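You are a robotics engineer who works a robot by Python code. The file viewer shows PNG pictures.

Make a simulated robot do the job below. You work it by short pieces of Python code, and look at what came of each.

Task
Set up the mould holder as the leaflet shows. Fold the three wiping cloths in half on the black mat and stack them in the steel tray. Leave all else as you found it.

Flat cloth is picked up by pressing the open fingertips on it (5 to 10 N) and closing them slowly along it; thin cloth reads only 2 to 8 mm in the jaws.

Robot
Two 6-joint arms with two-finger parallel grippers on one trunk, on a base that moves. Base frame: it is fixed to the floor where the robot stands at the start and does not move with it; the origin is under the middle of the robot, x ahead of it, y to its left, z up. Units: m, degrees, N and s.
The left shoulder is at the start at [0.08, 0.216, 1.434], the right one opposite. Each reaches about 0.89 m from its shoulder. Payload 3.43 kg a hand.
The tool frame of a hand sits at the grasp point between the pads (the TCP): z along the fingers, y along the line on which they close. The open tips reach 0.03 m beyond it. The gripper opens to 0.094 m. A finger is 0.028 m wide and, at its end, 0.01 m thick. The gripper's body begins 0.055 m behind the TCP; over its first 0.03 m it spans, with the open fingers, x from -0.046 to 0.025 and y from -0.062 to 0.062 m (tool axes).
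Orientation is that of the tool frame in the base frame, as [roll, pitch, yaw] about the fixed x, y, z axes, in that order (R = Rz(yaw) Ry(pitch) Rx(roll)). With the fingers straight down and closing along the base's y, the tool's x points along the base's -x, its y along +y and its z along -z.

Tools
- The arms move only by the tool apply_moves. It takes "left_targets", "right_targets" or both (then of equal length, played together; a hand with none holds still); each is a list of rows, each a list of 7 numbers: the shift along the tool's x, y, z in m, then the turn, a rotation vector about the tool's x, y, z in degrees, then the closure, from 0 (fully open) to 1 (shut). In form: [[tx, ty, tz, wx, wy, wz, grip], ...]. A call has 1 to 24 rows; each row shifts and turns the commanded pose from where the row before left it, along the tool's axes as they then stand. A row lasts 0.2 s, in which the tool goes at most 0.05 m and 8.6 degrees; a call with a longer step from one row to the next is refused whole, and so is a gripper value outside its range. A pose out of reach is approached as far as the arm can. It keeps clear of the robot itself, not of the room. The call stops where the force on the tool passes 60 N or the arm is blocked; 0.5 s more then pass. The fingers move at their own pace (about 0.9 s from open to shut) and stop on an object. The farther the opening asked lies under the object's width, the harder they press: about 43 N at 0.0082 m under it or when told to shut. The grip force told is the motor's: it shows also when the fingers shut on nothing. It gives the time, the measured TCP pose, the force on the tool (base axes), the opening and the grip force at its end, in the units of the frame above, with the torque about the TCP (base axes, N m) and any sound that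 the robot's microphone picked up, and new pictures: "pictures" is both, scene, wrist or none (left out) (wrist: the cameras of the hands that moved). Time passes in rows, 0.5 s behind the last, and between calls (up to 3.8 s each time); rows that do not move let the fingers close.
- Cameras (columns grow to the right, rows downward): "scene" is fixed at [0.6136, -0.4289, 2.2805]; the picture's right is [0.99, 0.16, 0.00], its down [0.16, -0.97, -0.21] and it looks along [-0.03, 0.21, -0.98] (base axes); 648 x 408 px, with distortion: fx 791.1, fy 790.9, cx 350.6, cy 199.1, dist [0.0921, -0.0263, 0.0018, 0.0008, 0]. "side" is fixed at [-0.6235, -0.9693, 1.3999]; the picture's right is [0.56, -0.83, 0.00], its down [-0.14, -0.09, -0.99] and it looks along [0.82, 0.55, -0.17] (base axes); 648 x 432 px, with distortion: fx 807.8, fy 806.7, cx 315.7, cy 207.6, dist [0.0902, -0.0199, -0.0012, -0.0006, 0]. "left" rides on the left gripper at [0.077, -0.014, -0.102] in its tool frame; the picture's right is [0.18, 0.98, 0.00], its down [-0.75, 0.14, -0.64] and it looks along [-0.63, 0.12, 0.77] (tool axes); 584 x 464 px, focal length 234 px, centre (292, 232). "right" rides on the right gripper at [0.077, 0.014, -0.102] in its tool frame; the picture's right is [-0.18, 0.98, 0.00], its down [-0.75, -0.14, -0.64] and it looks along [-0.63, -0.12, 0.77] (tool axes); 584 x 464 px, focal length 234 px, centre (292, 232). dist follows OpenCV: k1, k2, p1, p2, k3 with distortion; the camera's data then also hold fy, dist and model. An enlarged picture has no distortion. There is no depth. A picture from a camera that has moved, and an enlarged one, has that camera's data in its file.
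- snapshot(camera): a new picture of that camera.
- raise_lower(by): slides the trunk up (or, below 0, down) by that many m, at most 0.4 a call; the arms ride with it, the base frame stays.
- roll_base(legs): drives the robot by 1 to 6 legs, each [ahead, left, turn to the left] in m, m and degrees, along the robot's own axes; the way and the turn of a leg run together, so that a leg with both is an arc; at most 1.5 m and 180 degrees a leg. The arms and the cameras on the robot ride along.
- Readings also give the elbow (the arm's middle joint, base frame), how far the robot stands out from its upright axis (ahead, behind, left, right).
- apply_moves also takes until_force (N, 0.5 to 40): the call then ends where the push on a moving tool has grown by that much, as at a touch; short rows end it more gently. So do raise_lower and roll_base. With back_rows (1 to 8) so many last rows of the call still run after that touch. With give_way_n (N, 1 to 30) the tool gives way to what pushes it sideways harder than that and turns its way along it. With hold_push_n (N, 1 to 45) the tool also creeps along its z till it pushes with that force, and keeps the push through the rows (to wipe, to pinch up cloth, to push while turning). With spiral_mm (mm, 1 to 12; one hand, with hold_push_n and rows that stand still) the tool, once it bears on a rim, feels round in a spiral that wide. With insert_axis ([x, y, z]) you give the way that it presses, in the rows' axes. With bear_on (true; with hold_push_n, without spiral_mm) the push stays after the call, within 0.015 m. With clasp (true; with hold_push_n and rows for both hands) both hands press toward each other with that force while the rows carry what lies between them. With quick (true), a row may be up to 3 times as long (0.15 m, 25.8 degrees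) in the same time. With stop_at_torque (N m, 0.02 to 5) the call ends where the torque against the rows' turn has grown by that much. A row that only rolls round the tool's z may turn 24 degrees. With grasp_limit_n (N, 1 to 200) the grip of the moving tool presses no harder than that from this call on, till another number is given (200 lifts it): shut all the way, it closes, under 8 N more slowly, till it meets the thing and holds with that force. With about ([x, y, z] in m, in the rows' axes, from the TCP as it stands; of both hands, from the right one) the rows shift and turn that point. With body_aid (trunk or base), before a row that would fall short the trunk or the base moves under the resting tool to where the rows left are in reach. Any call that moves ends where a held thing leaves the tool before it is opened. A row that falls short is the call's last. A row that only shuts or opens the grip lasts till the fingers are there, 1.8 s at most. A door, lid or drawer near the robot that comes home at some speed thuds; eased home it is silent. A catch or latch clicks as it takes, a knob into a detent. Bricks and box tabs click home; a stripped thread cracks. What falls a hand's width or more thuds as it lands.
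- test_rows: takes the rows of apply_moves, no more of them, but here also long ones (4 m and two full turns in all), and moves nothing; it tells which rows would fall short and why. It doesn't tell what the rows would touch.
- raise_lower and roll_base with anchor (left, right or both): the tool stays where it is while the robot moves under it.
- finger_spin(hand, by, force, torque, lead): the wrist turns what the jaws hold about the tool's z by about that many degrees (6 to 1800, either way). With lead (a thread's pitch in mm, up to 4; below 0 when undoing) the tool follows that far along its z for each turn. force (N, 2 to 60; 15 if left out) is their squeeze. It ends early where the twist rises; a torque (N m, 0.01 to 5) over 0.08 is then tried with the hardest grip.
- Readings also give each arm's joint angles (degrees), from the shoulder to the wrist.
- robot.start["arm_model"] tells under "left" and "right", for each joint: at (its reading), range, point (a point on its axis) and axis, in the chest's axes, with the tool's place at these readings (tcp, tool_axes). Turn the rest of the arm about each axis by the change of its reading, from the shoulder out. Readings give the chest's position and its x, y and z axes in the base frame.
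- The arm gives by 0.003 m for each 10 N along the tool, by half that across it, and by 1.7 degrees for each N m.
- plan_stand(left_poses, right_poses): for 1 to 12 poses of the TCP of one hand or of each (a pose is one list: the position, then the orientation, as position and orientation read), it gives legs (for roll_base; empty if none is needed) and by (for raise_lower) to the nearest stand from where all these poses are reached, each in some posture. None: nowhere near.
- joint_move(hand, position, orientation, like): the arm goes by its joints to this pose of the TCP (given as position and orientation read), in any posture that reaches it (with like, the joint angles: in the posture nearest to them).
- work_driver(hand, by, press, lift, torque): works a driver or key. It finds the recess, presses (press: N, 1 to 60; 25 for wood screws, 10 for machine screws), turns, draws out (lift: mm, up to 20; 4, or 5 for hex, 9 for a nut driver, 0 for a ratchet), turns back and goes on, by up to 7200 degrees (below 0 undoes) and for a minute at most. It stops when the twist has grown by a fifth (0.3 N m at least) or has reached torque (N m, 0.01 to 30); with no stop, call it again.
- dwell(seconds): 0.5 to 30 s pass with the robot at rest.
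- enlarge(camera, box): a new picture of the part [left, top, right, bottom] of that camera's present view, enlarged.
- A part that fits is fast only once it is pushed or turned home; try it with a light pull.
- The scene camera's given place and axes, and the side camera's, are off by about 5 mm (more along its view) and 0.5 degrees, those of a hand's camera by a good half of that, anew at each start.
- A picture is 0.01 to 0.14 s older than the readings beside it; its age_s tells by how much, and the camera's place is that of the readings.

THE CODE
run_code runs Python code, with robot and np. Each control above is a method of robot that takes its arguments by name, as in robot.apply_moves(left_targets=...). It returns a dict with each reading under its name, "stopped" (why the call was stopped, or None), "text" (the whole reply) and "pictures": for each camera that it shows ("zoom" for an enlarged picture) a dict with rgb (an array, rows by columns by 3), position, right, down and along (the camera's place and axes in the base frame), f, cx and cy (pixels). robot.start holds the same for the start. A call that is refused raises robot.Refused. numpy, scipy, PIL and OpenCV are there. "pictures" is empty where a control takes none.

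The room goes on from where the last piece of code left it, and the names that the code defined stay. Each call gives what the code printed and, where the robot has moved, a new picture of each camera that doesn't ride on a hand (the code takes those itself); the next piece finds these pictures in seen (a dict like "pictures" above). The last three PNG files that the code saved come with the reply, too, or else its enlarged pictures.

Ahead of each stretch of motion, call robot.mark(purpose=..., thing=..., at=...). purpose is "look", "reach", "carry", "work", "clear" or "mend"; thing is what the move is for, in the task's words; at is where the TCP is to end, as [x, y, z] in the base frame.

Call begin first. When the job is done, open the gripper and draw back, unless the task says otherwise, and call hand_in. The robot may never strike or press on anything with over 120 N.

Request:
begin()

```text
The code runs in /workdir/runs/start0.
t: 0.0
left_position: [0.5882, 0.157, 1.0288]
left_orientation: [180.0, 0.0, 180.0]
left_contact_force: [0.0, 0.0, 0.0]
left_moment: [0.0, 0.0, 0.0]
left_opening: 0.0938
left_grip_force: 0.0
left_joint angles: [-6.6, 28.9, 0.0, 85.8, 0.0, -114.7, 6.6]
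left_elbow: [0.286, 0.192, 1.135]
right_position: [0.4357, -0.2396, 0.9676]
right_orientation: [-180.0, 0.0, -180.0]
right_contact_force: [0.0, 0.0, 0.0]
right_moment: [0.0, 0.0, 0.0]
right_opening: 0.0938
right_grip_force: 0.1
right_joint angles: [3.9, 2.4, 0.0, 112.3, 0.0, -114.7, -3.8]
right_elbow: [0.132, -0.219, 1.074]
trunk travel left (down, up): [-0.766, 0.074]
robot x, y, heading: [0.0018, 0.0001, 0.2]
stands out: [0.63, 0.33, 0.3, 0.3]
chest position: [0.0003, -0.0, 1.4343]
chest axes: [[1.0, 0.0, -0.0002], [0.0, 1.0, 0.0], [0.0002, 0.0, 1.0]]
at 0 s; pictures: scene, side
```

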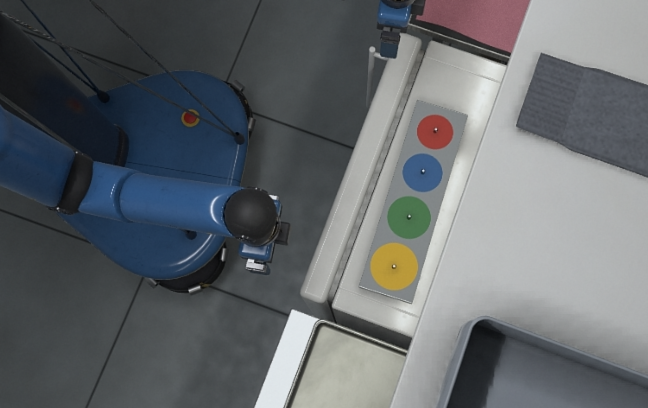

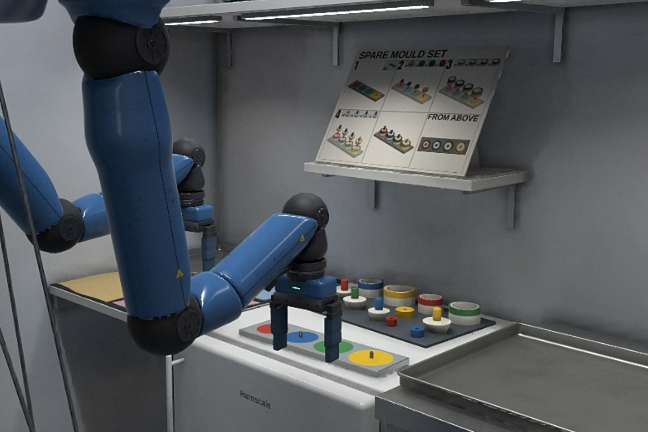

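```python
from PIL import Image
import cv2
print(robot.start.keys())
print(robot.start['text'])
for k,v in robot.start['pictures'].items():
    print(k,{a:(b if a!='rgb' else b.shape) for a,b in v.items()})
def save(p,name,scale=1):
    im=Image.fromarray(np.asarray(p['rgb'] if isinstance(p,dict) else p).astype(np.uint8))
    if scale!=1: im=im.resize((int(im.width*scale),int(im.height*scale)),Image.LANCZOS)
    im.save(name)
r=robot.enlarge(camera='side',box=[310,35,520,185])
print(r['text'])
save(r['pictures']['zoom'],'a.png')
r=robot.enlarge(camera='side',box=[310,255,510,385])
save(r['pictures']['zoom'],'b.png')
```

```text
dict_keys(['stopped', 'text', 't', 'left_position', 'left_orientation', 'left_contact_force', 'left_moment', 'left_opening', 'left_grip_force', 'left_joint angles', 'left_elbow', 'right_position', 'right_orientation', 'right_contact_force', 'right_moment', 'right_opening', 'right_grip_force', 'right_joint angles', 'right_elbow', 'trunk travel left (down, up)', 'robot x, y, heading', 'stands out', 'chest position', 'chest axes', 'pictures', 'arm_model'])
t: 0.0
left_position: [0.5882, 0.157, 1.0288]
left_orientation: [180.0, 0.0, 180.0]
left_contact_force: [0.0, 0.0, 0.0]
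left_moment: [0.0, 0.0, 0.0]
left_opening: 0.0938
left_grip_force: 0.0
left_joint angles: [-6.6, 28.9, 0.0, 85.8, 0.0, -114.7, 6.6]
left_elbow: [0.286, 0.192, 1.135]
right_position: [0.4357, -0.2396, 0.9676]
right_orientation: [-180.0, 0.0, -180.0]
right_contact_force: [0.0, 0.0, 0.0]
right_moment: [0.0, 0.0, 0.0]
right_opening: 0.0938
right_grip_force: 0.1
right_joint angles: [3.9, 2.4, 0.0, 112.3, 0.0, -114.7, -3.8]
right_elbow: [0.132, -0.219, 1.074]
trunk travel left (down, up): [-0.766, 0.074]
robot x, y, heading: [0.0018, 0.0001, 0.2]
stands out: [0.63, 0.33, 0.3, 0.3]
chest position: [0.0003, -0.0, 1.4343]
chest axes: [[1.0, 0.0, -0.0002], [0.0, 1.0, 0.0], [0.0002, 0.0, 1.0]]
scene {'position': array([ 0.6136, -0.4289,  2.2805]), 'right': array([0.9871, 0.1603, 0.    ]), 'down': array([ 0.1567, -0.9653, -0.2091]), 'along': array([-0.0335,  0.2064, -0.9779]), 'f': 791.1, 'cx': 350.6, 'cy': 199.1, 'fy': 790.9, 'dist': array([ 0.0921, -0.0263,  0.0018,  0.0008,  0.    ]), 'model': 'radial', 'age_s': 0.025, 'rgb': (408, 648, 3)}
right {'position': array([ 0.3577, -0.2248,  1.0685]), 'right': array([1.837e-01, 9.830e-01, 2.000e-04]), 'down': array([ 0.7537, -0.1409,  0.6419]), 'along': array([ 0.631 , -0.1178, -0.7667]), 'f': 234.2, 'cx': 292.0, 'cy': 232.0, 'age_s': 0.027, 'rgb': (464, 584, 3)}
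left {'position': array([0.5109, 0.1422, 1.13  ]), 'right': array([-1.849e-01,  9.827e-01,  3.000e-04]), 'down': array([0.7535, 0.1415, 0.6422]), 'along': array([ 0.6311,  0.119 , -0.7666]), 'f': 234.2, 'cx': 292.0, 'cy': 232.0, 'age_s': 0.044, 'rgb': (464, 584, 3)}
side {'position': array([-0.6235, -0.9693,  1.3999]), 'right': array([ 0.5575, -0.8302,  0.    ]), 'down': array([-0.1373, -0.0922, -0.9862]), 'along': array([ 0.8187,  0.5498, -0.1653]), 'f': 807.8, 'cx': 315.7, 'cy': 207.6, 'fy': 806.7, 'dist': array([ 0.0902, -0.0199, -0.0012, -0.0006,  0.    ]), 'model': 'radial', 'age_s': 0.021, 'rgb': (432, 648, 3)}
2.92 times; it has an f, cx and cy of its own
at 0 s; pictures: a.png, b.png
```

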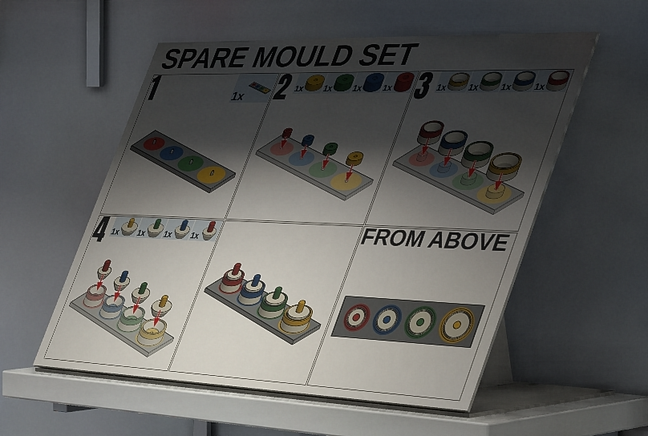

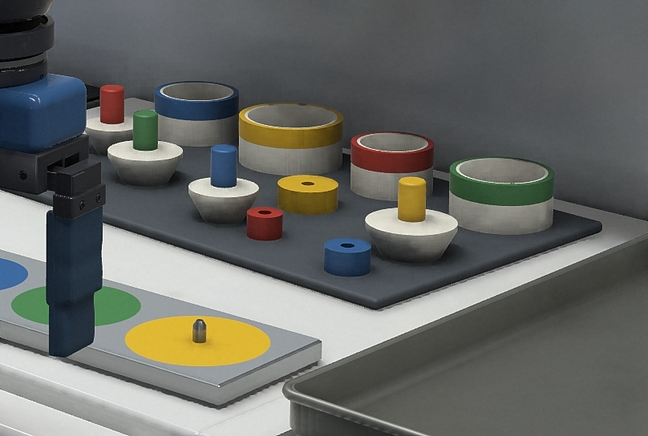

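```python
a=robot.enlarge(camera='side',box=[340,45,435,115])['pictures']['zoom']
b=robot.enlarge(camera='side',box=[420,45,515,115])['pictures']['zoom']
c=robot.enlarge(camera='side',box=[320,100,415,170])['pictures']['zoom']
d=robot.enlarge(camera='side',box=[395,105,490,175])['pictures']['zoom']
def g(x): return (255*(np.asarray(x['rgb'])/255.)**0.6).astype(np.uint8)
print([x['rgb'].shape for x in (a,b,c,d)])
save(np.vstack([np.hstack([g(a),g(b)]),np.hstack([g(c),g(d)])]),'a.png')
save(robot.start['pictures']['left'],'b.png',2)
save(robot.start['pictures']['right'],'c.png',2)
```

```text
[(436, 648, 3), (436, 648, 3), (436, 648, 3), (436, 648, 3)]
at 0 s; pictures: a.png, b.png, c.png
```

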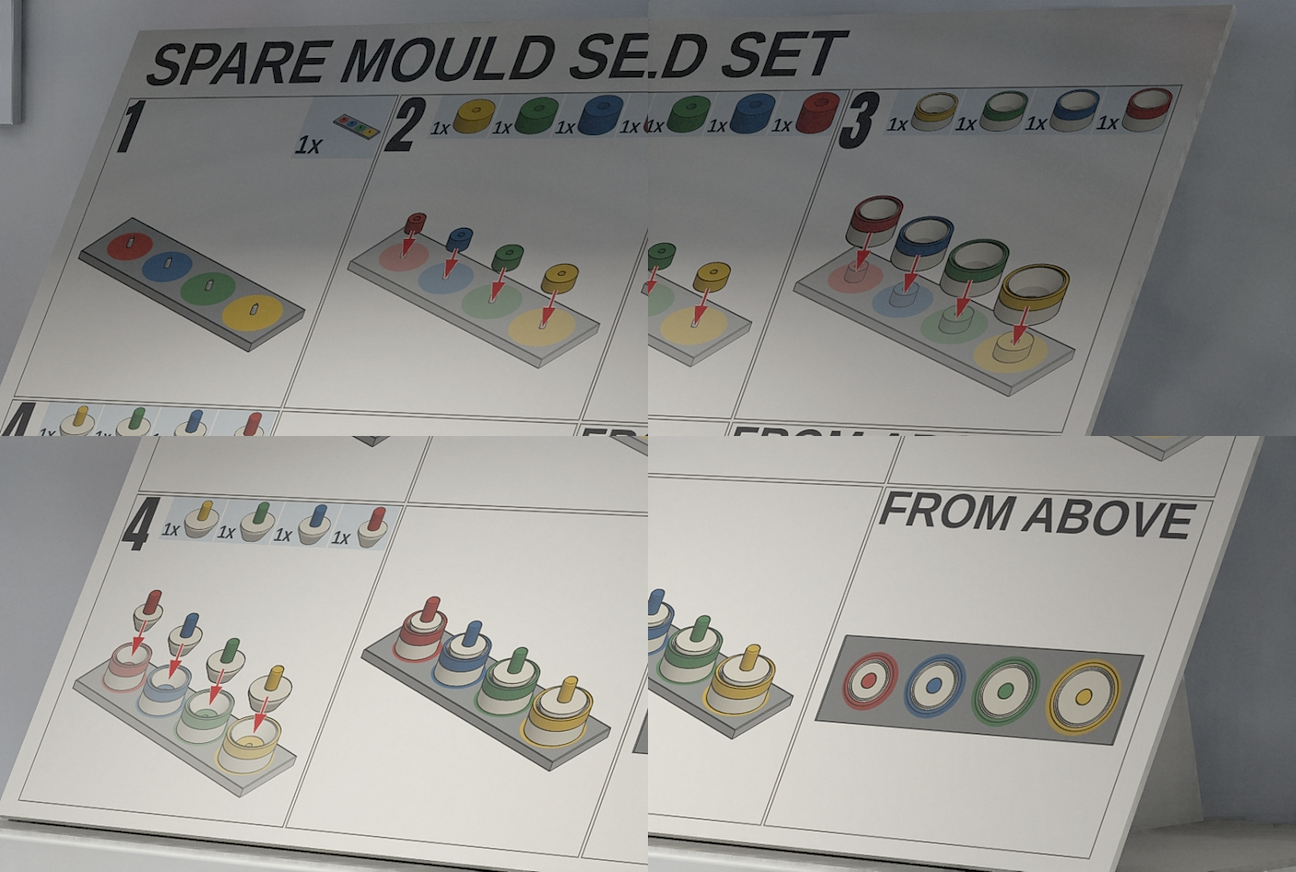

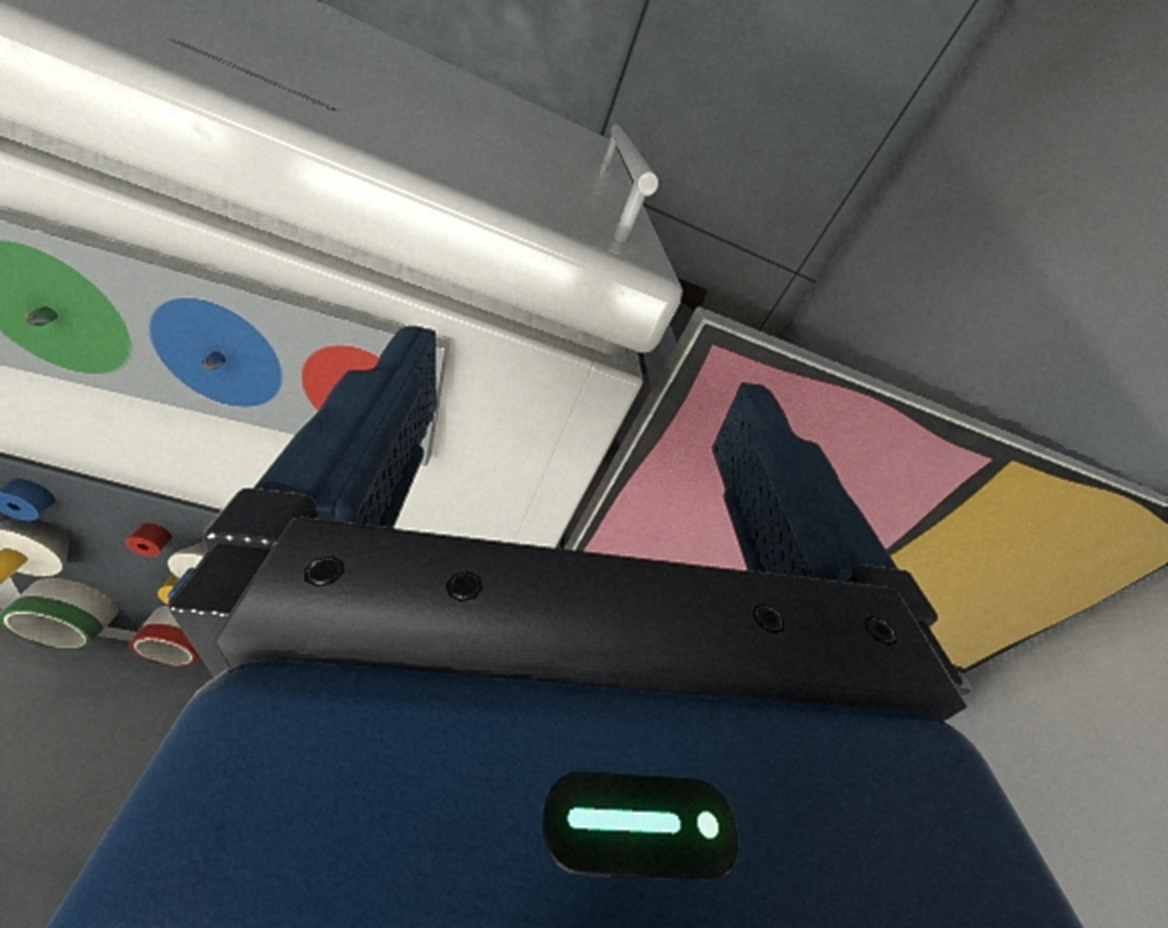

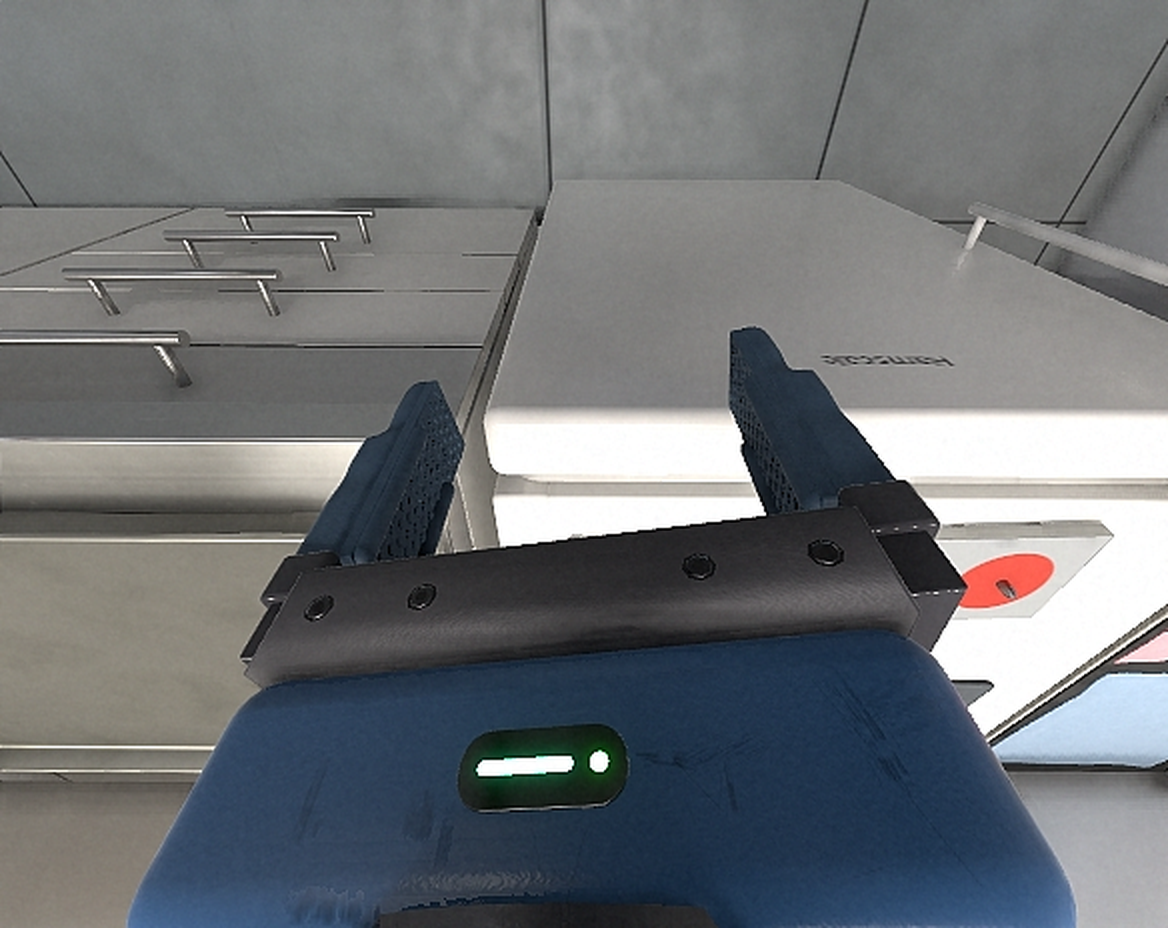

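```python
from scipy.spatial.transform import Rotation as Rot
from scipy.optimize import least_squares
np.set_printoptions(precision=4,suppress=True,linewidth=150)
def ray(p,u,v):
    fx=p['f']; fy=p.get('fy',fx)
    if p.get('dist') is not None and np.any(p.get('dist')):
        K=np.array([[fx,0,p['cx']],[0,fy,p['cy']],[0,0,1]])
        x,y=cv2.undistortPoints(np.array([[[u,v]]],float),K,np.array(p['dist']))[0,0]
    else:
        x,y=(u-p['cx'])/fx,(v-p['cy'])/fy
    d=np.array(p['along'])+x*np.array(p['right'])+y*np.array(p['down'])
    return np.array(p['position']),d/np.linalg.norm(d)
def onz(p,u,v,z):
    o,d=ray(p,u,v); return o+d*(z-o[2])/d[2]
def proj(p,X):
    X=np.atleast_2d(X)-np.array(p['position'])
    z=X@np.array(p['along']); x=X@np.array(p['right'])/z; y=X@np.array(p['down'])/z
    if p.get('dist') is not None and np.any(p.get('dist')):
        k1,k2,p1,p2,k3=p['dist']; r2=x*x+y*y; s=1+k1*r2+k2*r2**2+k3*r2**3
        x,y=x*s+2*p1*x*y+p2*(r2+2*x*x), y*s+p1*(r2+2*y*y)+2*p2*x*y
    return np.stack([p['f']*x+p['cx'],p.get('fy',p['f'])*y+p['cy']],-1).squeeze()
def tri(obs):
    A=np.zeros((3,3));b=np.zeros(3);rs=[]
    for p,u,v in obs:
        o,d=ray(p,u,v);M=np.eye(3)-np.outer(d,d);A+=M;b+=M@o;rs.append((o,M))
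    X=np.linalg.solve(A,b)
    return X,[float(np.linalg.norm(M@(X-o))) for o,M in rs]
P0=robot.start['pictures']
def zoom(cam,box): return robot.enlarge(camera=cam,box=list(box))['pictures']['zoom']
zs1=zoom('scene',[330,80,510,320]); save(zs1,'a.png',1.5)
zs2=zoom('side',[230,300,430,400]); save(zs2,'b.png',1.5)
zs3=zoom('side',[30,220,290,360]); save(zs3,'c.png',1.5)
for z in (zs1,zs2,zs3): print({a:(b if a!='rgb' else b.shape) for a,b in z.items()})
print(robot.start['arm_model'])
```

```text
{'position': array([ 0.6136, -0.4289,  2.2805]), 'right': array([0.9871, 0.1603, 0.    ]), 'down': array([ 0.1567, -0.9653, -0.2091]), 'along': array([-0.0335,  0.2064, -0.9779]), 'f': 1355.9, 'cx': 205.5, 'cy': 203.8, 'age_s': 0.025, 'rgb': (411, 648, 3)}
{'position': array([-0.6235, -0.9693,  1.3999]), 'right': array([ 0.5575, -0.8302,  0.    ]), 'down': array([-0.1373, -0.0922, -0.9862]), 'along': array([ 0.8187,  0.5498, -0.1653]), 'f': 2623.4, 'cx': 277.5, 'cy': -243.4, 'age_s': 0.021, 'rgb': (436, 648, 3)}
{'position': array([-0.6235, -0.9693,  1.3999]), 'right': array([ 0.5575, -0.8302,  0.    ]), 'down': array([-0.1373, -0.0922, -0.9862]), 'along': array([ 0.8187,  0.5498, -0.1653]), 'f': 2037.0, 'cx': 712.4, 'cy': 10.5, 'age_s': 0.021, 'rgb': (436, 648, 3)}
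{'left': {'at': [-6.59, 28.88, 0.0, 85.84, -0.02, -114.73, 6.58], 'range': [[-107.0, 107.0], [-66.0, 124.0], [0.0, 0.0], [2.0, 147.0], [-164.0, 164.0], [-115.0, 115.0], [-172.0, 172.0]], 'point': [[0.0796, 0.2157, 0.1021], [0.0797, 0.2157, 0.0002], [0.1318, 0.2096, -0.095], [0.2858, 0.1918, -0.2992], [0.3929, 0.1795, -0.2903], [0.5877, 0.157, -0.2], [0.5877, 0.157, -0.27]], 'axis': [[-0.0002, 0.0, 1.0], [-0.1148, -0.9934, 0.0], [0.0, 0.0, 0.0], [-0.1148, -0.9934, 0.0], [-0.9023, 0.1043, -0.4184], [-0.1146, -0.9934, -0.0003], [-0.0001, -0.0003, 1.0]], 'slides': [False, False, False, False, False, False, False], 'tcp': [0.5877, 0.157, -0.405], 'tool_axes': [[-1.0, 0.0001, -0.0001], [0.0001, 1.0, 0.0003], [0.0001, 0.0003, -1.0]]}, 'right': {'at': [3.87, 2.43, 0.0, 112.26, 0.02, -114.71, -3.83], 'range': [[-107.0, 107.0], [-66.0, 124.0], [0.0, 0.0], [2.0, 147.0], [-164.0, 164.0], [-115.0, 115.0], [-172.0, 172.0]], 'point': [[0.0796, -0.2156, 0.1021], [0.0797, -0.2156, 0.0002], [0.0843, -0.2159, -0.1084], [0.1319, -0.2191, -0.3603], [0.2395, -0.2264, -0.3515], [0.4352, -0.2396, -0.2612], [0.4352, -0.2396, -0.3312]], 'axis': [[0.0002, 0.0, -1.0], [-0.0674, -0.9977, 0.0], [0.0, 0.0, 0.0], [-0.0674, -0.9977, 0.0], [0.9065, -0.0613, 0.4178], [-0.0673, -0.9977, -0.0003], [-0.0001, 0.0003, -1.0]], 'slides': [False, False, False, False, False, False, False], 'tcp': [0.4352, -0.2396, -0.4662], 'tool_axes': [[-1.0, 0.0005, 0.0001], [0.0005, 1.0, 0.0003], [-0.0001, 0.0003, -1.0]]}}
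at 0 s; pictures: a.png, b.png, c.png
```

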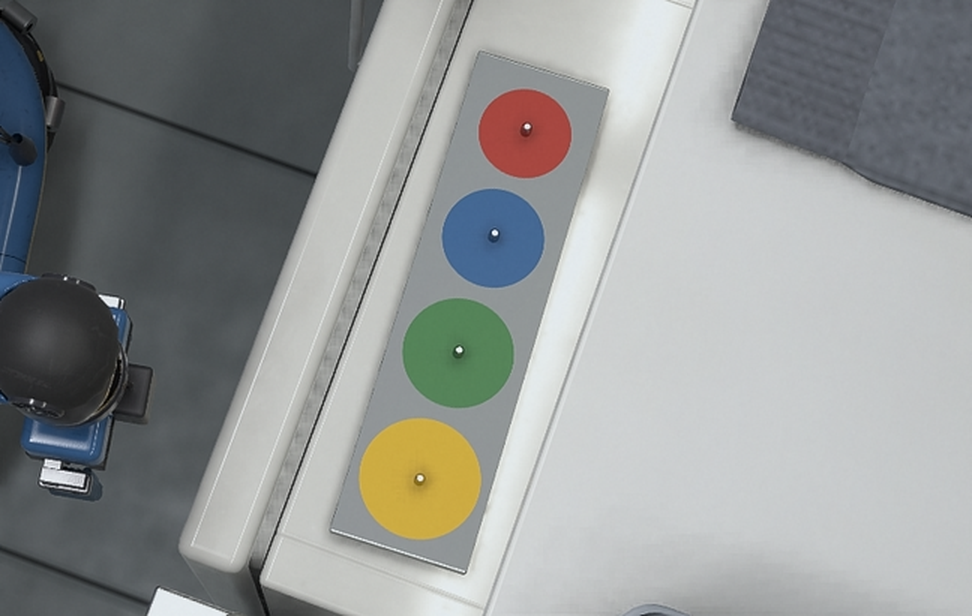

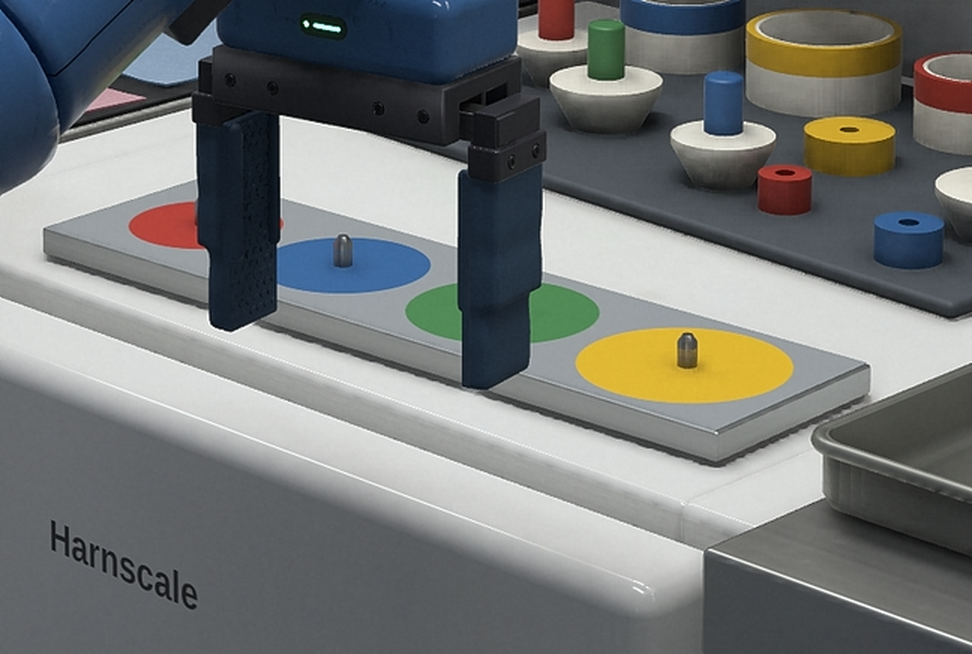

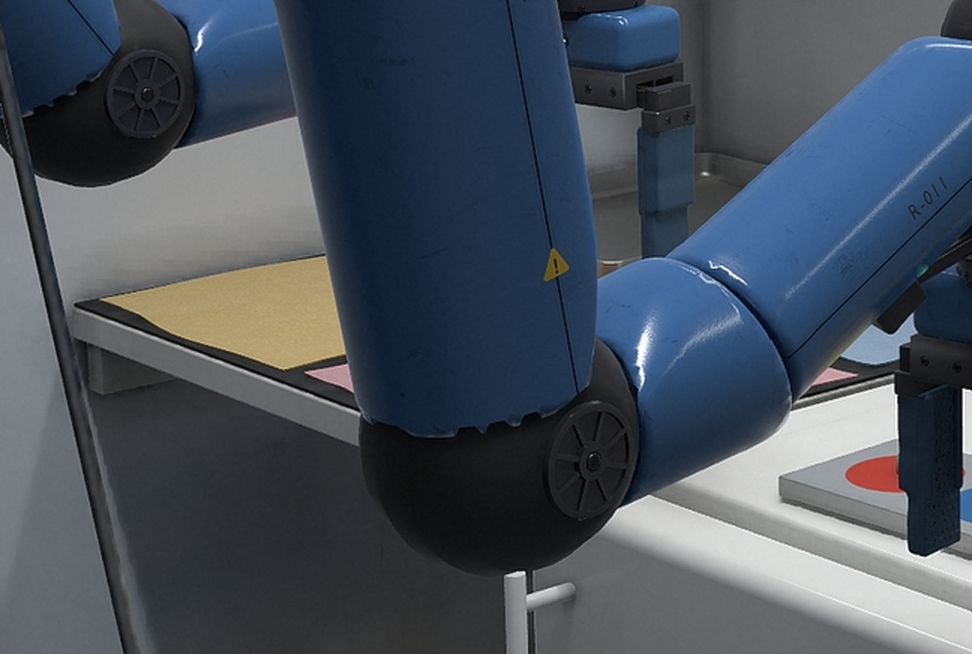

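```python
z=zoom('side',[170,215,290,310]); save(g(z),'a.png',1.5)
z=zoom('side',[390,300,648,432]); save(g(z),'b.png',1.5)
z=zoom('right',[440,260,584,400]); save(z,'c.png',1.5)
```

```text
at 0 s; pictures: a.png, b.png, c.png
```

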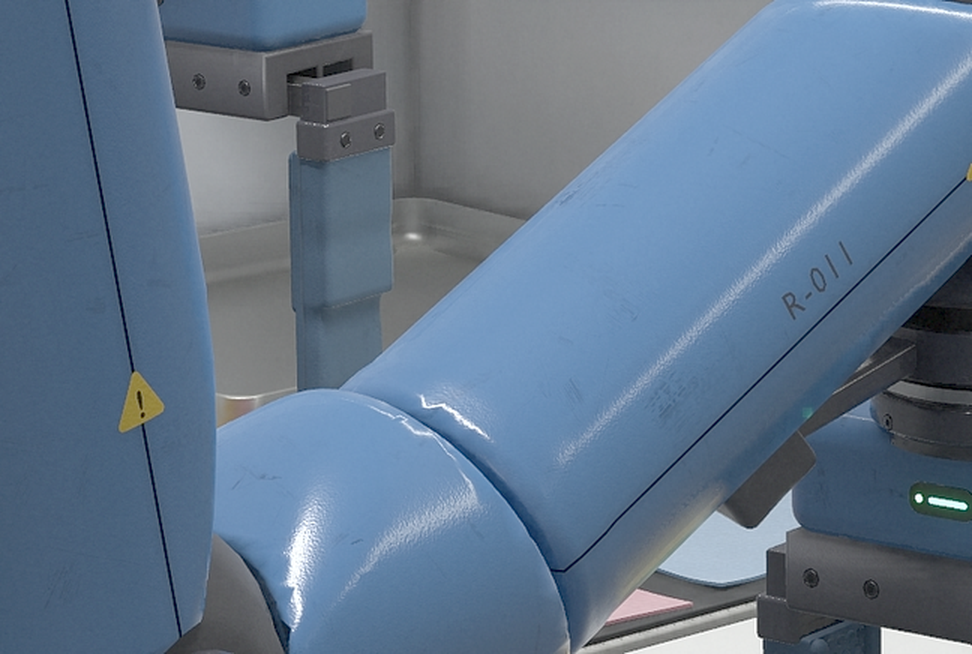

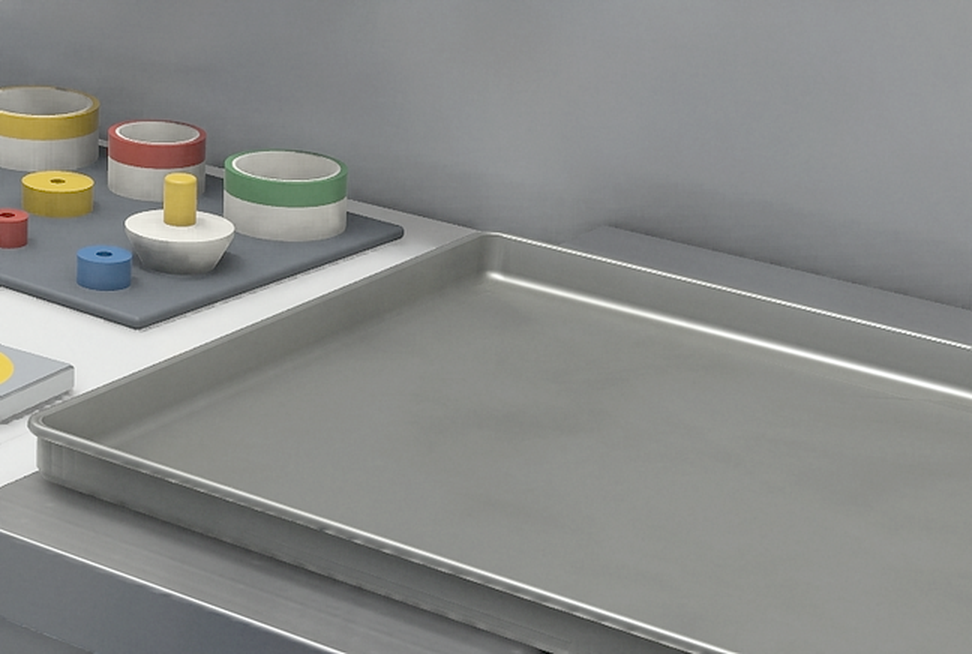

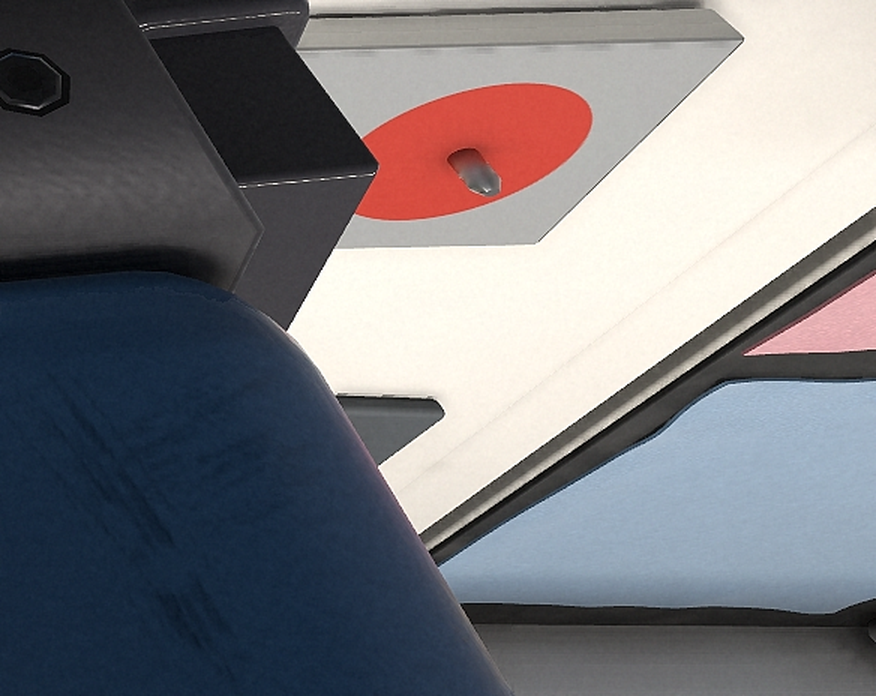

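```python
def Z(p,u,v,s=1.5): return (p,(u+0.5)/s-0.5,(v+0.5)/s-0.5)
L0=P0['left'];R0=P0['right']
print('yellow pin top',tri([Z(zs1,420,478),Z(zs2,687,335)]))
print('blue pin top',tri([Z(zs1,495,233),Z(zs2,344,236)]))
print('blue pin top',tri([Z(zs1,495,233),Z(zs2,344,236),Z(L0,208,365,2)]))
print('corner near right',tri([Z(zs1,331,530),Z(zs2,718,432)]))
print('corner far right',tri([Z(zs1,466,571),Z(zs2,868,364)]))
print('corner near left',tri([Z(zs1,479,52),Z(zs2,44,229)]))
print('corner near left',tri([Z(zs1,479,52),Z(zs2,44,229),Z(z,743,40)]))
print('red pin',tri([Z(zs1,527,127),Z(z,486,185)]))
zl=zoom('left',[0,200,130,350]); save(zl,'a.png',1.5)
zl2=zoom('left',[0,90,240,250]); save(zl2,'b.png',1.5)
zs4=zoom('side',[320,265,420,335]); save(zs4,'c.png',1.5)
```

```text
yellow pin top (array([ 0.6602, -0.238 ,  0.8749]), [0.0026835450599928634, 0.0026835450599927337])
blue pin top (array([ 0.6867, -0.0559,  0.8744]), [0.0027969123682723587, 0.00279691236827226])
blue pin top (array([ 0.6865, -0.056 ,  0.8745]), [0.002804162685479521, 0.002800878837083268, 0.0002516552020112828])
corner near right (array([ 0.6051, -0.2827,  0.8622]), [0.002132511720960191, 0.002132511720960209])
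corner far right (array([ 0.702 , -0.2955,  0.8622]), [0.00235966064898991, 0.0023596606489898666])
corner near left (array([0.6562, 0.0818, 0.8604]), [0.003237665022092464, 0.003237665022092341])
corner near left (array([0.6565, 0.0815, 0.8598]), [0.0026095551215094114, 0.003881866813864452, 0.0013037151307194398])
red pin (array([0.6998, 0.0255, 0.869 ]), [0.0004965700730477868, 0.0004965700730478061])
at 0 s; pictures: a.png, b.png, c.png
```

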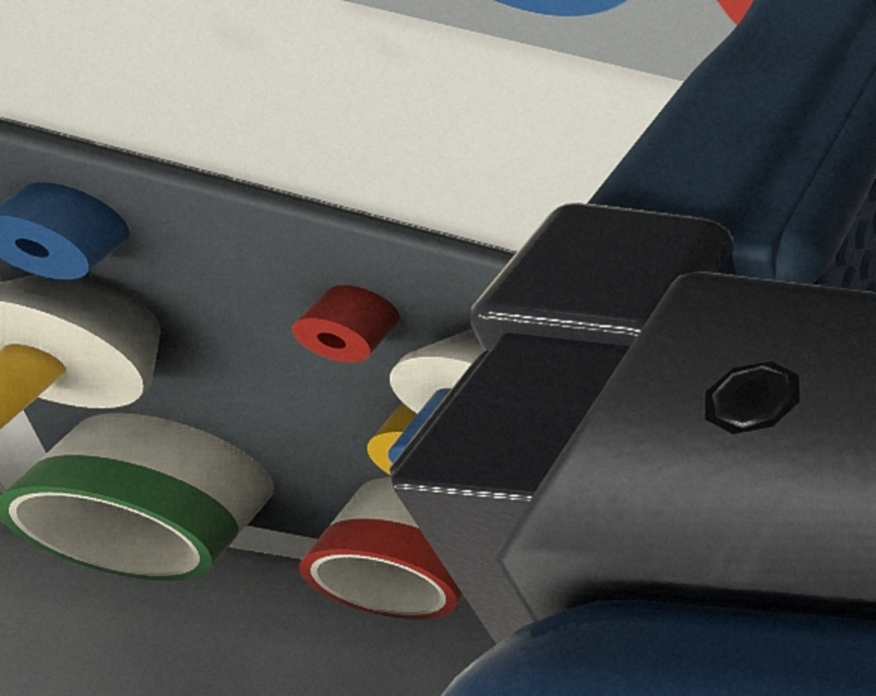

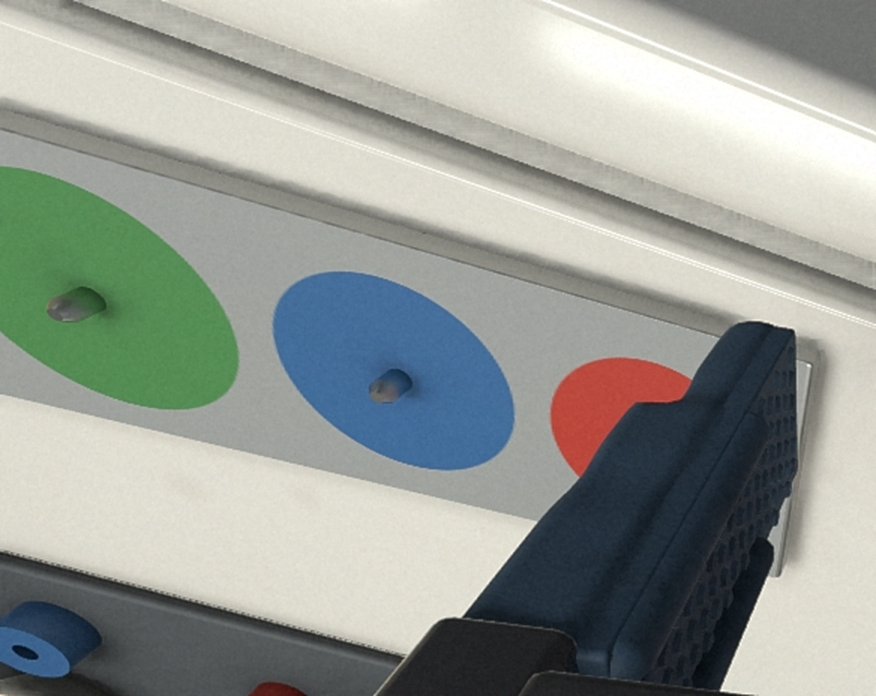

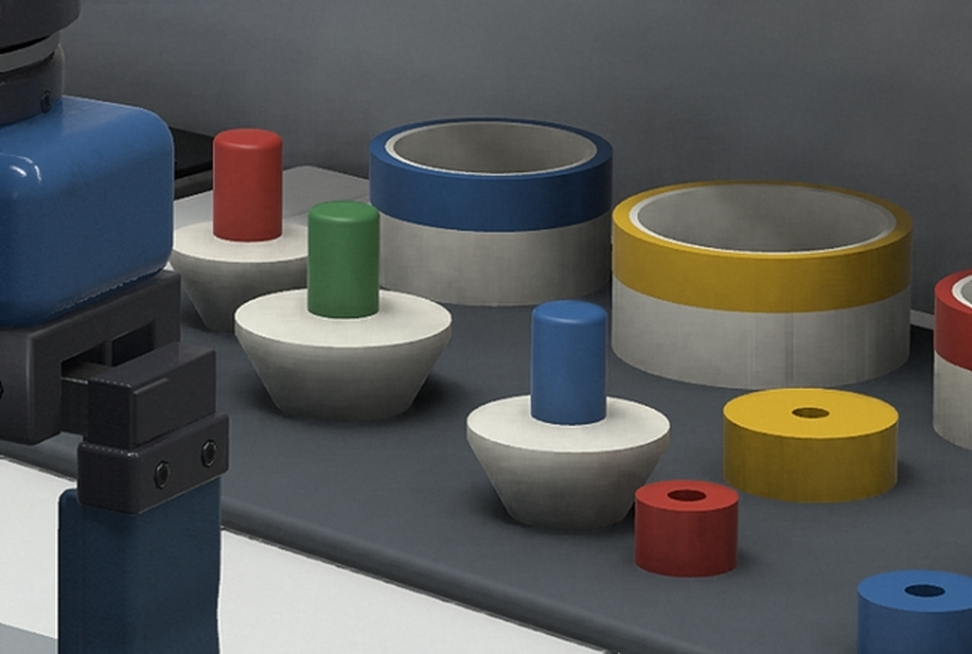

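```python
zs5=zoom('side',[390,275,500,350]); save(zs5,'a.png',1.5)
print('blue spacer top',tri([Z(zs4,924,590),Z(zl,31,247)]))
print('red spacer top',tri([Z(zs4,686,495),Z(zl,331,340)]))
for n,(u,v),z_ in [('red plug',(247,135),0.905),('green plug',(343,208),0.905),('blue plug',(569,308),0.905),('yel spacer',(810,412),0.872),('blue ring',(491,146),0.888),('yel ring',(762,217),0.888)]:
    print(n,onz(*Z(zs4,u,v),z_))
S0=P0['side']
z6=zoom('side',[290,140,540,240]); save(z6,'b.png',1.5)
z7=zoom('side',[150,0,648,120]); save(z7,'c.png',1.5)
```

```text
blue spacer top (array([ 0.8421, -0.2401,  0.8741]), [0.0016190578911186447, 0.0016190578911187425])
red spacer top (array([ 0.8752, -0.1619,  0.8741]), [0.0017209123295157472, 0.0017209123295155262])
red plug [0.9927 0.0325 0.905 ]
green plug [ 0.9449 -0.0254  0.905 ]
blue plug [ 0.8973 -0.1169  0.905 ]
yel spacer [ 0.9516 -0.1533  0.872 ]
blue ring [1.0746 0.0068 0.888 ]
yel ring [ 1.0512 -0.0869  0.888 ]
at 0 s; pictures: a.png, b.png, c.png
```

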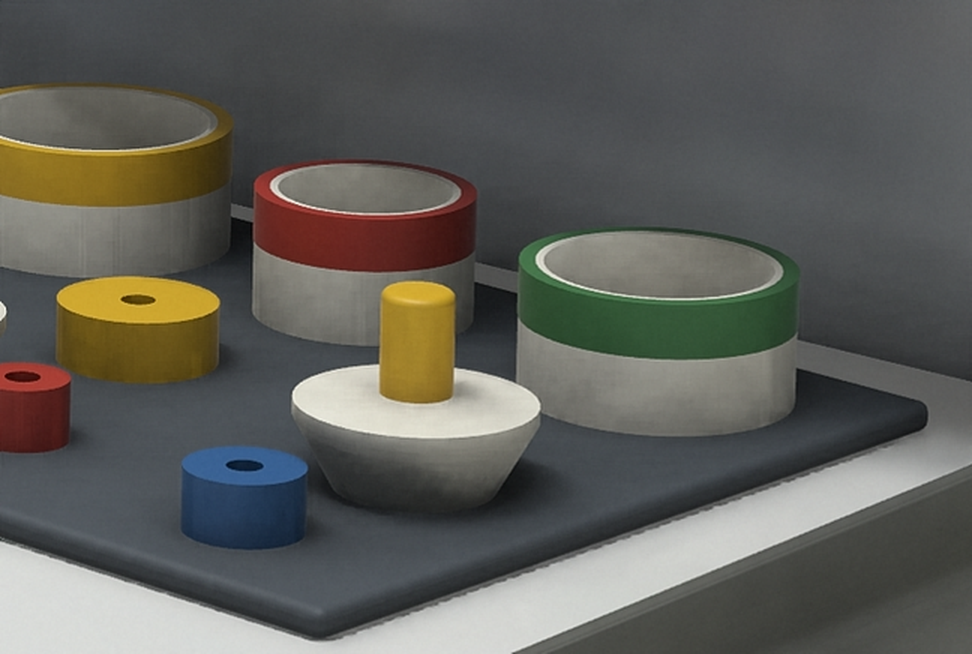

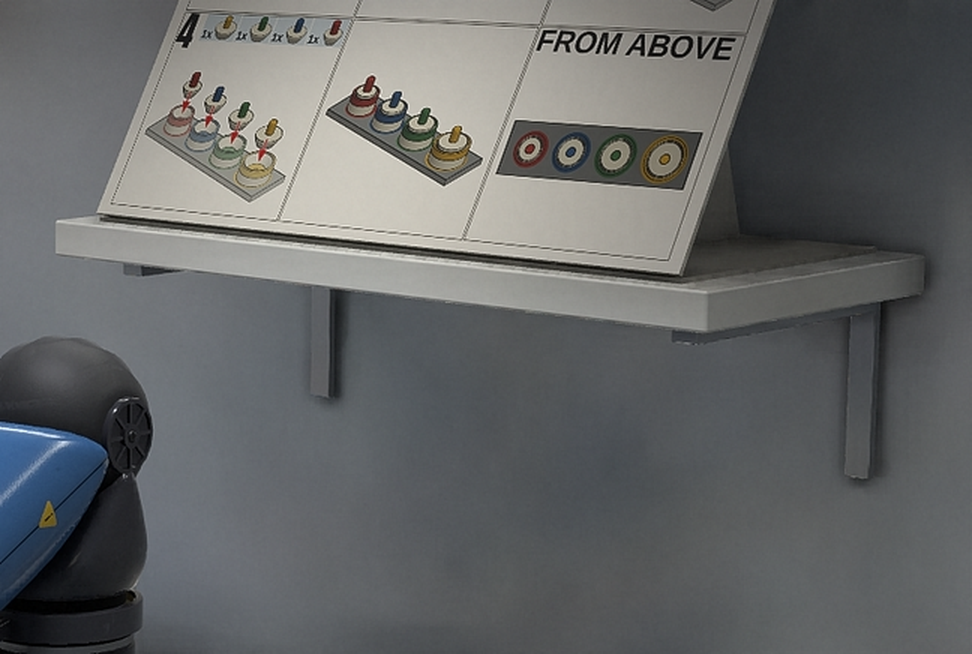

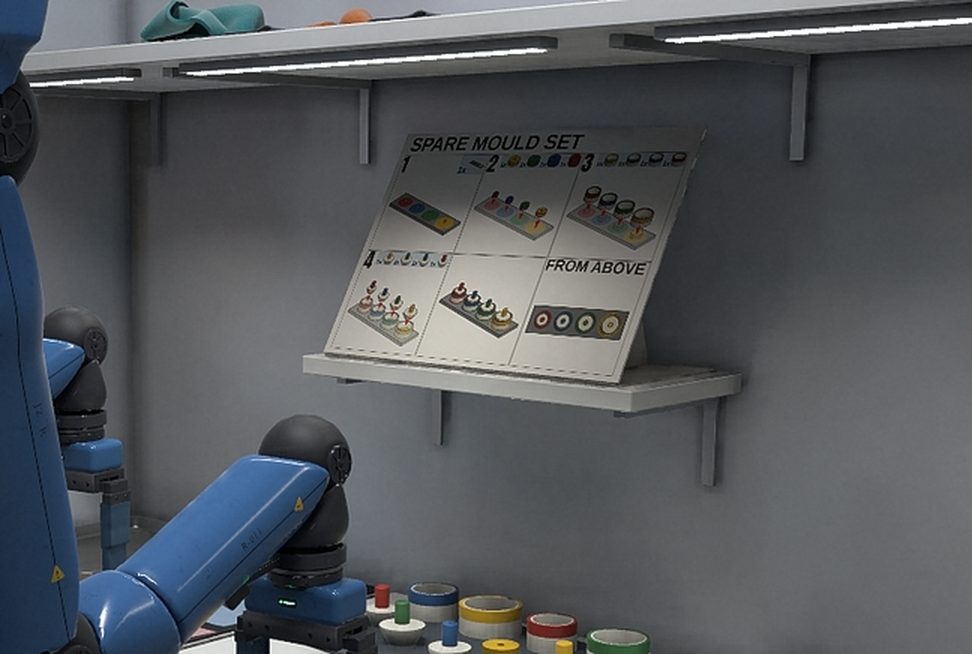

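```python
# counter direction from fridge door edge in the scene camera
a=onz(*Z(zs1,386,0),0.85); b=onz(*Z(zs1,180,545),0.85); print('door front edge',a,b,np.degrees(np.arctan2(a[0]-b[0],a[1]-b[1])))
a=onz(*Z(zs1,700,0),1.6); b=onz(*Z(zs1,485,612),1.6); print('upper shelf edge',a,b,np.degrees(np.arctan2(a[0]-b[0],a[1]-b[1])))
TH=np.radians(-11.0)
U=np.array([np.cos(TH),np.sin(TH),0]);V=np.array([-np.sin(TH),np.cos(TH),0])
def uv(X): X=np.asarray(X); return np.array([X@U,X@V,X[2]])
print('door',uv(onz(*Z(zs1,386,0),0.85)),uv(onz(*Z(zs1,180,545),0.85)))
print('fridge back',uv(onz(*Z(zl,280,553),0.85)),uv(onz(*Z(zs5,900,362),0.85)))
print('mat corners',uv(onz(*Z(zs5,320,615),0.856)),uv(onz(*Z(zs5,928,405),0.856)))
print('table back',uv(onz(*Z(z,700,625),0.85)))
def onplane(p,u,v,n,c):
    o,d=ray(p,u,v); return o+d*(c-o@n)/(d@n)
for W in (1.10,1.12,1.14):
    c=onplane(*Z(z6,924,255),U,W); c2=onplane(*Z(z6,924,294),U,W)
    print(W,'shelf back right',uv(c),uv(c2),'front right',uv(onz(*Z(z6,707,292),c[2])),'front left',uv(onz(*Z(z6,56,221),c[2])),'bracket bottoms',uv(onplane(*Z(z6,860,478),U,W)),uv(onplane(*Z(z6,325,397),U,W)))
    print('  upper bracket',uv(onplane(*Z(z7,800,55),U,W)),uv(onplane(*Z(z7,800,160),U,W)),uv(onplane(*Z(z7,365,165),U,W)),uv(onplane(*Z(z7,155,165),U,W)))
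print('yel plug',uv(onz(*Z(zs5,418,288),0.905)),'red ring',uv(onz(*Z(zs5,365,187),0.888)),'green ring',uv(onz(*Z(zs5,659,264),0.888)))
print(tri([Z(zs5,659,264),Z(zl,100,533)]),tri([Z(zs5,365,187),Z(zl,378,584)]))
for n,(u,v),z_ in [('red plug',(247,135),0.905),('green plug',(343,208),0.905),('blue plug',(569,308),0.905),('yel spacer',(810,412),0.874),('blue ring',(491,146),0.892),('yel ring',(762,217),0.892)]:
    print(n,uv(onz(*Z(zs4,u,v),z_)))
```

```text
door front edge [0.5842 0.1118 0.85  ] [ 0.5031 -0.3107  0.85  ] 10.86660898436709
upper shelf edge [ 0.7092 -0.1539  1.6   ] [ 0.6647 -0.3783  1.6   ] 11.221378831001658
door [0.5521 0.2212 0.85  ] [ 0.5531 -0.209   0.85  ]
fridge back [ 1.1251 -0.069   0.85  ] [ 1.1175 -0.1003  0.85  ]
mat corners [ 0.8368 -0.1245  0.856 ] [ 1.0741 -0.1362  0.856 ]
table back [1.1137 0.5463 0.85  ]
1.1 shelf back right [ 1.1    -0.1823  1.1914] [ 1.1    -0.1833  1.1701] front right [ 0.8889 -0.1853  1.1914] front left [0.8834 0.2722 1.1914] bracket bottoms [ 1.1    -0.1484  1.0631] [1.1    0.2459 1.0622]
  upper bracket [ 1.1    -0.2337  1.523 ] [ 1.1    -0.2394  1.4174] [1.1    0.3779 1.4156] [1.1    0.8082 1.4178]
1.12 shelf back right [ 1.12   -0.1707  1.1886] [ 1.12   -0.1717  1.167 ] front right [ 0.9062 -0.1737  1.1886] front left [0.9006 0.2898 1.1886] bracket bottoms [ 1.12   -0.1363  1.0587] [1.12   0.2631 1.0578]
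  upper bracket [ 1.12   -0.2228  1.5246] [ 1.12   -0.2285  1.4176] [1.12   0.3969 1.4158] [1.12   0.8328 1.418 ]
1.14 shelf back right [ 1.14   -0.159   1.1859] [ 1.14   -0.1601  1.164 ] front right [ 0.9234 -0.1621  1.1859] front left [0.9178 0.3073 1.1859] bracket bottoms [ 1.14   -0.1242  1.0543] [1.14   0.2804 1.0534]
  upper bracket [ 1.14   -0.2118  1.5262] [ 1.14   -0.2176  1.4178] [1.14   0.4158 1.416 ] [1.14   0.8574 1.4183]
yel plug [ 0.9321 -0.0805  0.905 ] red ring [1.0446 0.0195 0.888 ] green ring [ 1.0396 -0.0773  0.888 ]
(array([ 0.9952, -0.2792,  0.893 ]), [0.0015948489170378335, 0.0015948489170373237]) (array([ 1.0192, -0.1854,  0.8927]), [0.0015284087049121616, 0.0015284087049119736])
red plug [0.9682 0.2213 0.905 ]
green plug [0.9324 0.1553 0.905 ]
blue plug [0.9031 0.0565 0.905 ]
yel spacer [0.9581 0.0269 0.874 ]
blue ring [1.0419 0.2017 0.892 ]
yel ring [1.037 0.106 0.892]
at 0 s; pictures: none, as the robot has not moved
```

```python
z8=zoom('scene',[60,50,330,310]); save(z8,'a.png',1.8)
z9=zoom('side',[240,180,360,370]); save(g(z9),'b.png',2)
SC=P0['scene']
for nm,(u,v) in dict(front=(250,110),wheel=(254,120),fr=(225,268),fr2=(200,290),fl=(200,72)).items():
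    print(nm,[np.round(onz(SC,u,v,zz)[:2],3) for zz in (0.05,0.15,0.25)])
print('handle',uv(tri([(SC,372,50),Z(L0,647,184,2)])[0]),'handle bottom',uv(tri([Z(zs3,514,575),Z(L0,647,184,2)])[0]))
for nm,(u,v) in dict(pink_nr=(712,346),pink_nl=(993,460),yel_nr=(1010,461),tab_nr=(697,308),yel_nl=(1167,535),door_l=(680,290)).items():
    print(nm,uv(onz(*Z(L0,u,v,2),0.85)))
print('table near left',uv(onz(*Z(zs3,75,305),0.85)),'yel nl',uv(onz(*Z(zs3,100,298),0.853)),'yel nr',uv(onz(*Z(zs3,277,368),0.853)),'pink nl',uv(onz(*Z(zs3,304,372),0.853)))
print('pink far right',uv(onz(*Z(z,745,354),0.853)),'blue near right',uv(onz(*Z(z,725,383),0.853)))
```

```text
front [array([0.201, 0.26 ]), array([0.22 , 0.229]), array([0.238, 0.198])]
wheel [array([0.219, 0.231]), array([0.236, 0.202]), array([0.254, 0.172])]
fr [array([ 0.219, -0.211]), array([ 0.237, -0.221]), array([ 0.254, -0.231])]
fr2 [array([ 0.162, -0.283]), array([ 0.183, -0.289]), array([ 0.203, -0.296])]
fl [array([0.033, 0.352]), array([0.059, 0.317]), array([0.085, 0.282])]
handle [0.5094 0.2925 0.7992] handle bottom [0.506  0.2909 0.8134]
pink_nr [0.5696 0.3633 0.85  ]
pink_nl [0.5716 0.6158 0.85  ]
yel_nr [0.5674 0.629  0.85  ]
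tab_nr [0.5515 0.3415 0.85  ]
yel_nl [0.5769 0.8374 0.85  ]
door_l [0.5457 0.3265 0.85  ]
table near left [0.5472 0.8761 0.85  ] yel nl [0.5633 0.8708 0.853 ] yel nr [0.558  0.6278 0.853 ] pink nl [0.5653 0.6075 0.853 ]
pink far right [0.8115 0.3448 0.853 ] blue near right [0.8341 0.3537 0.853 ]
at 0 s; pictures: a.png, b.png
```

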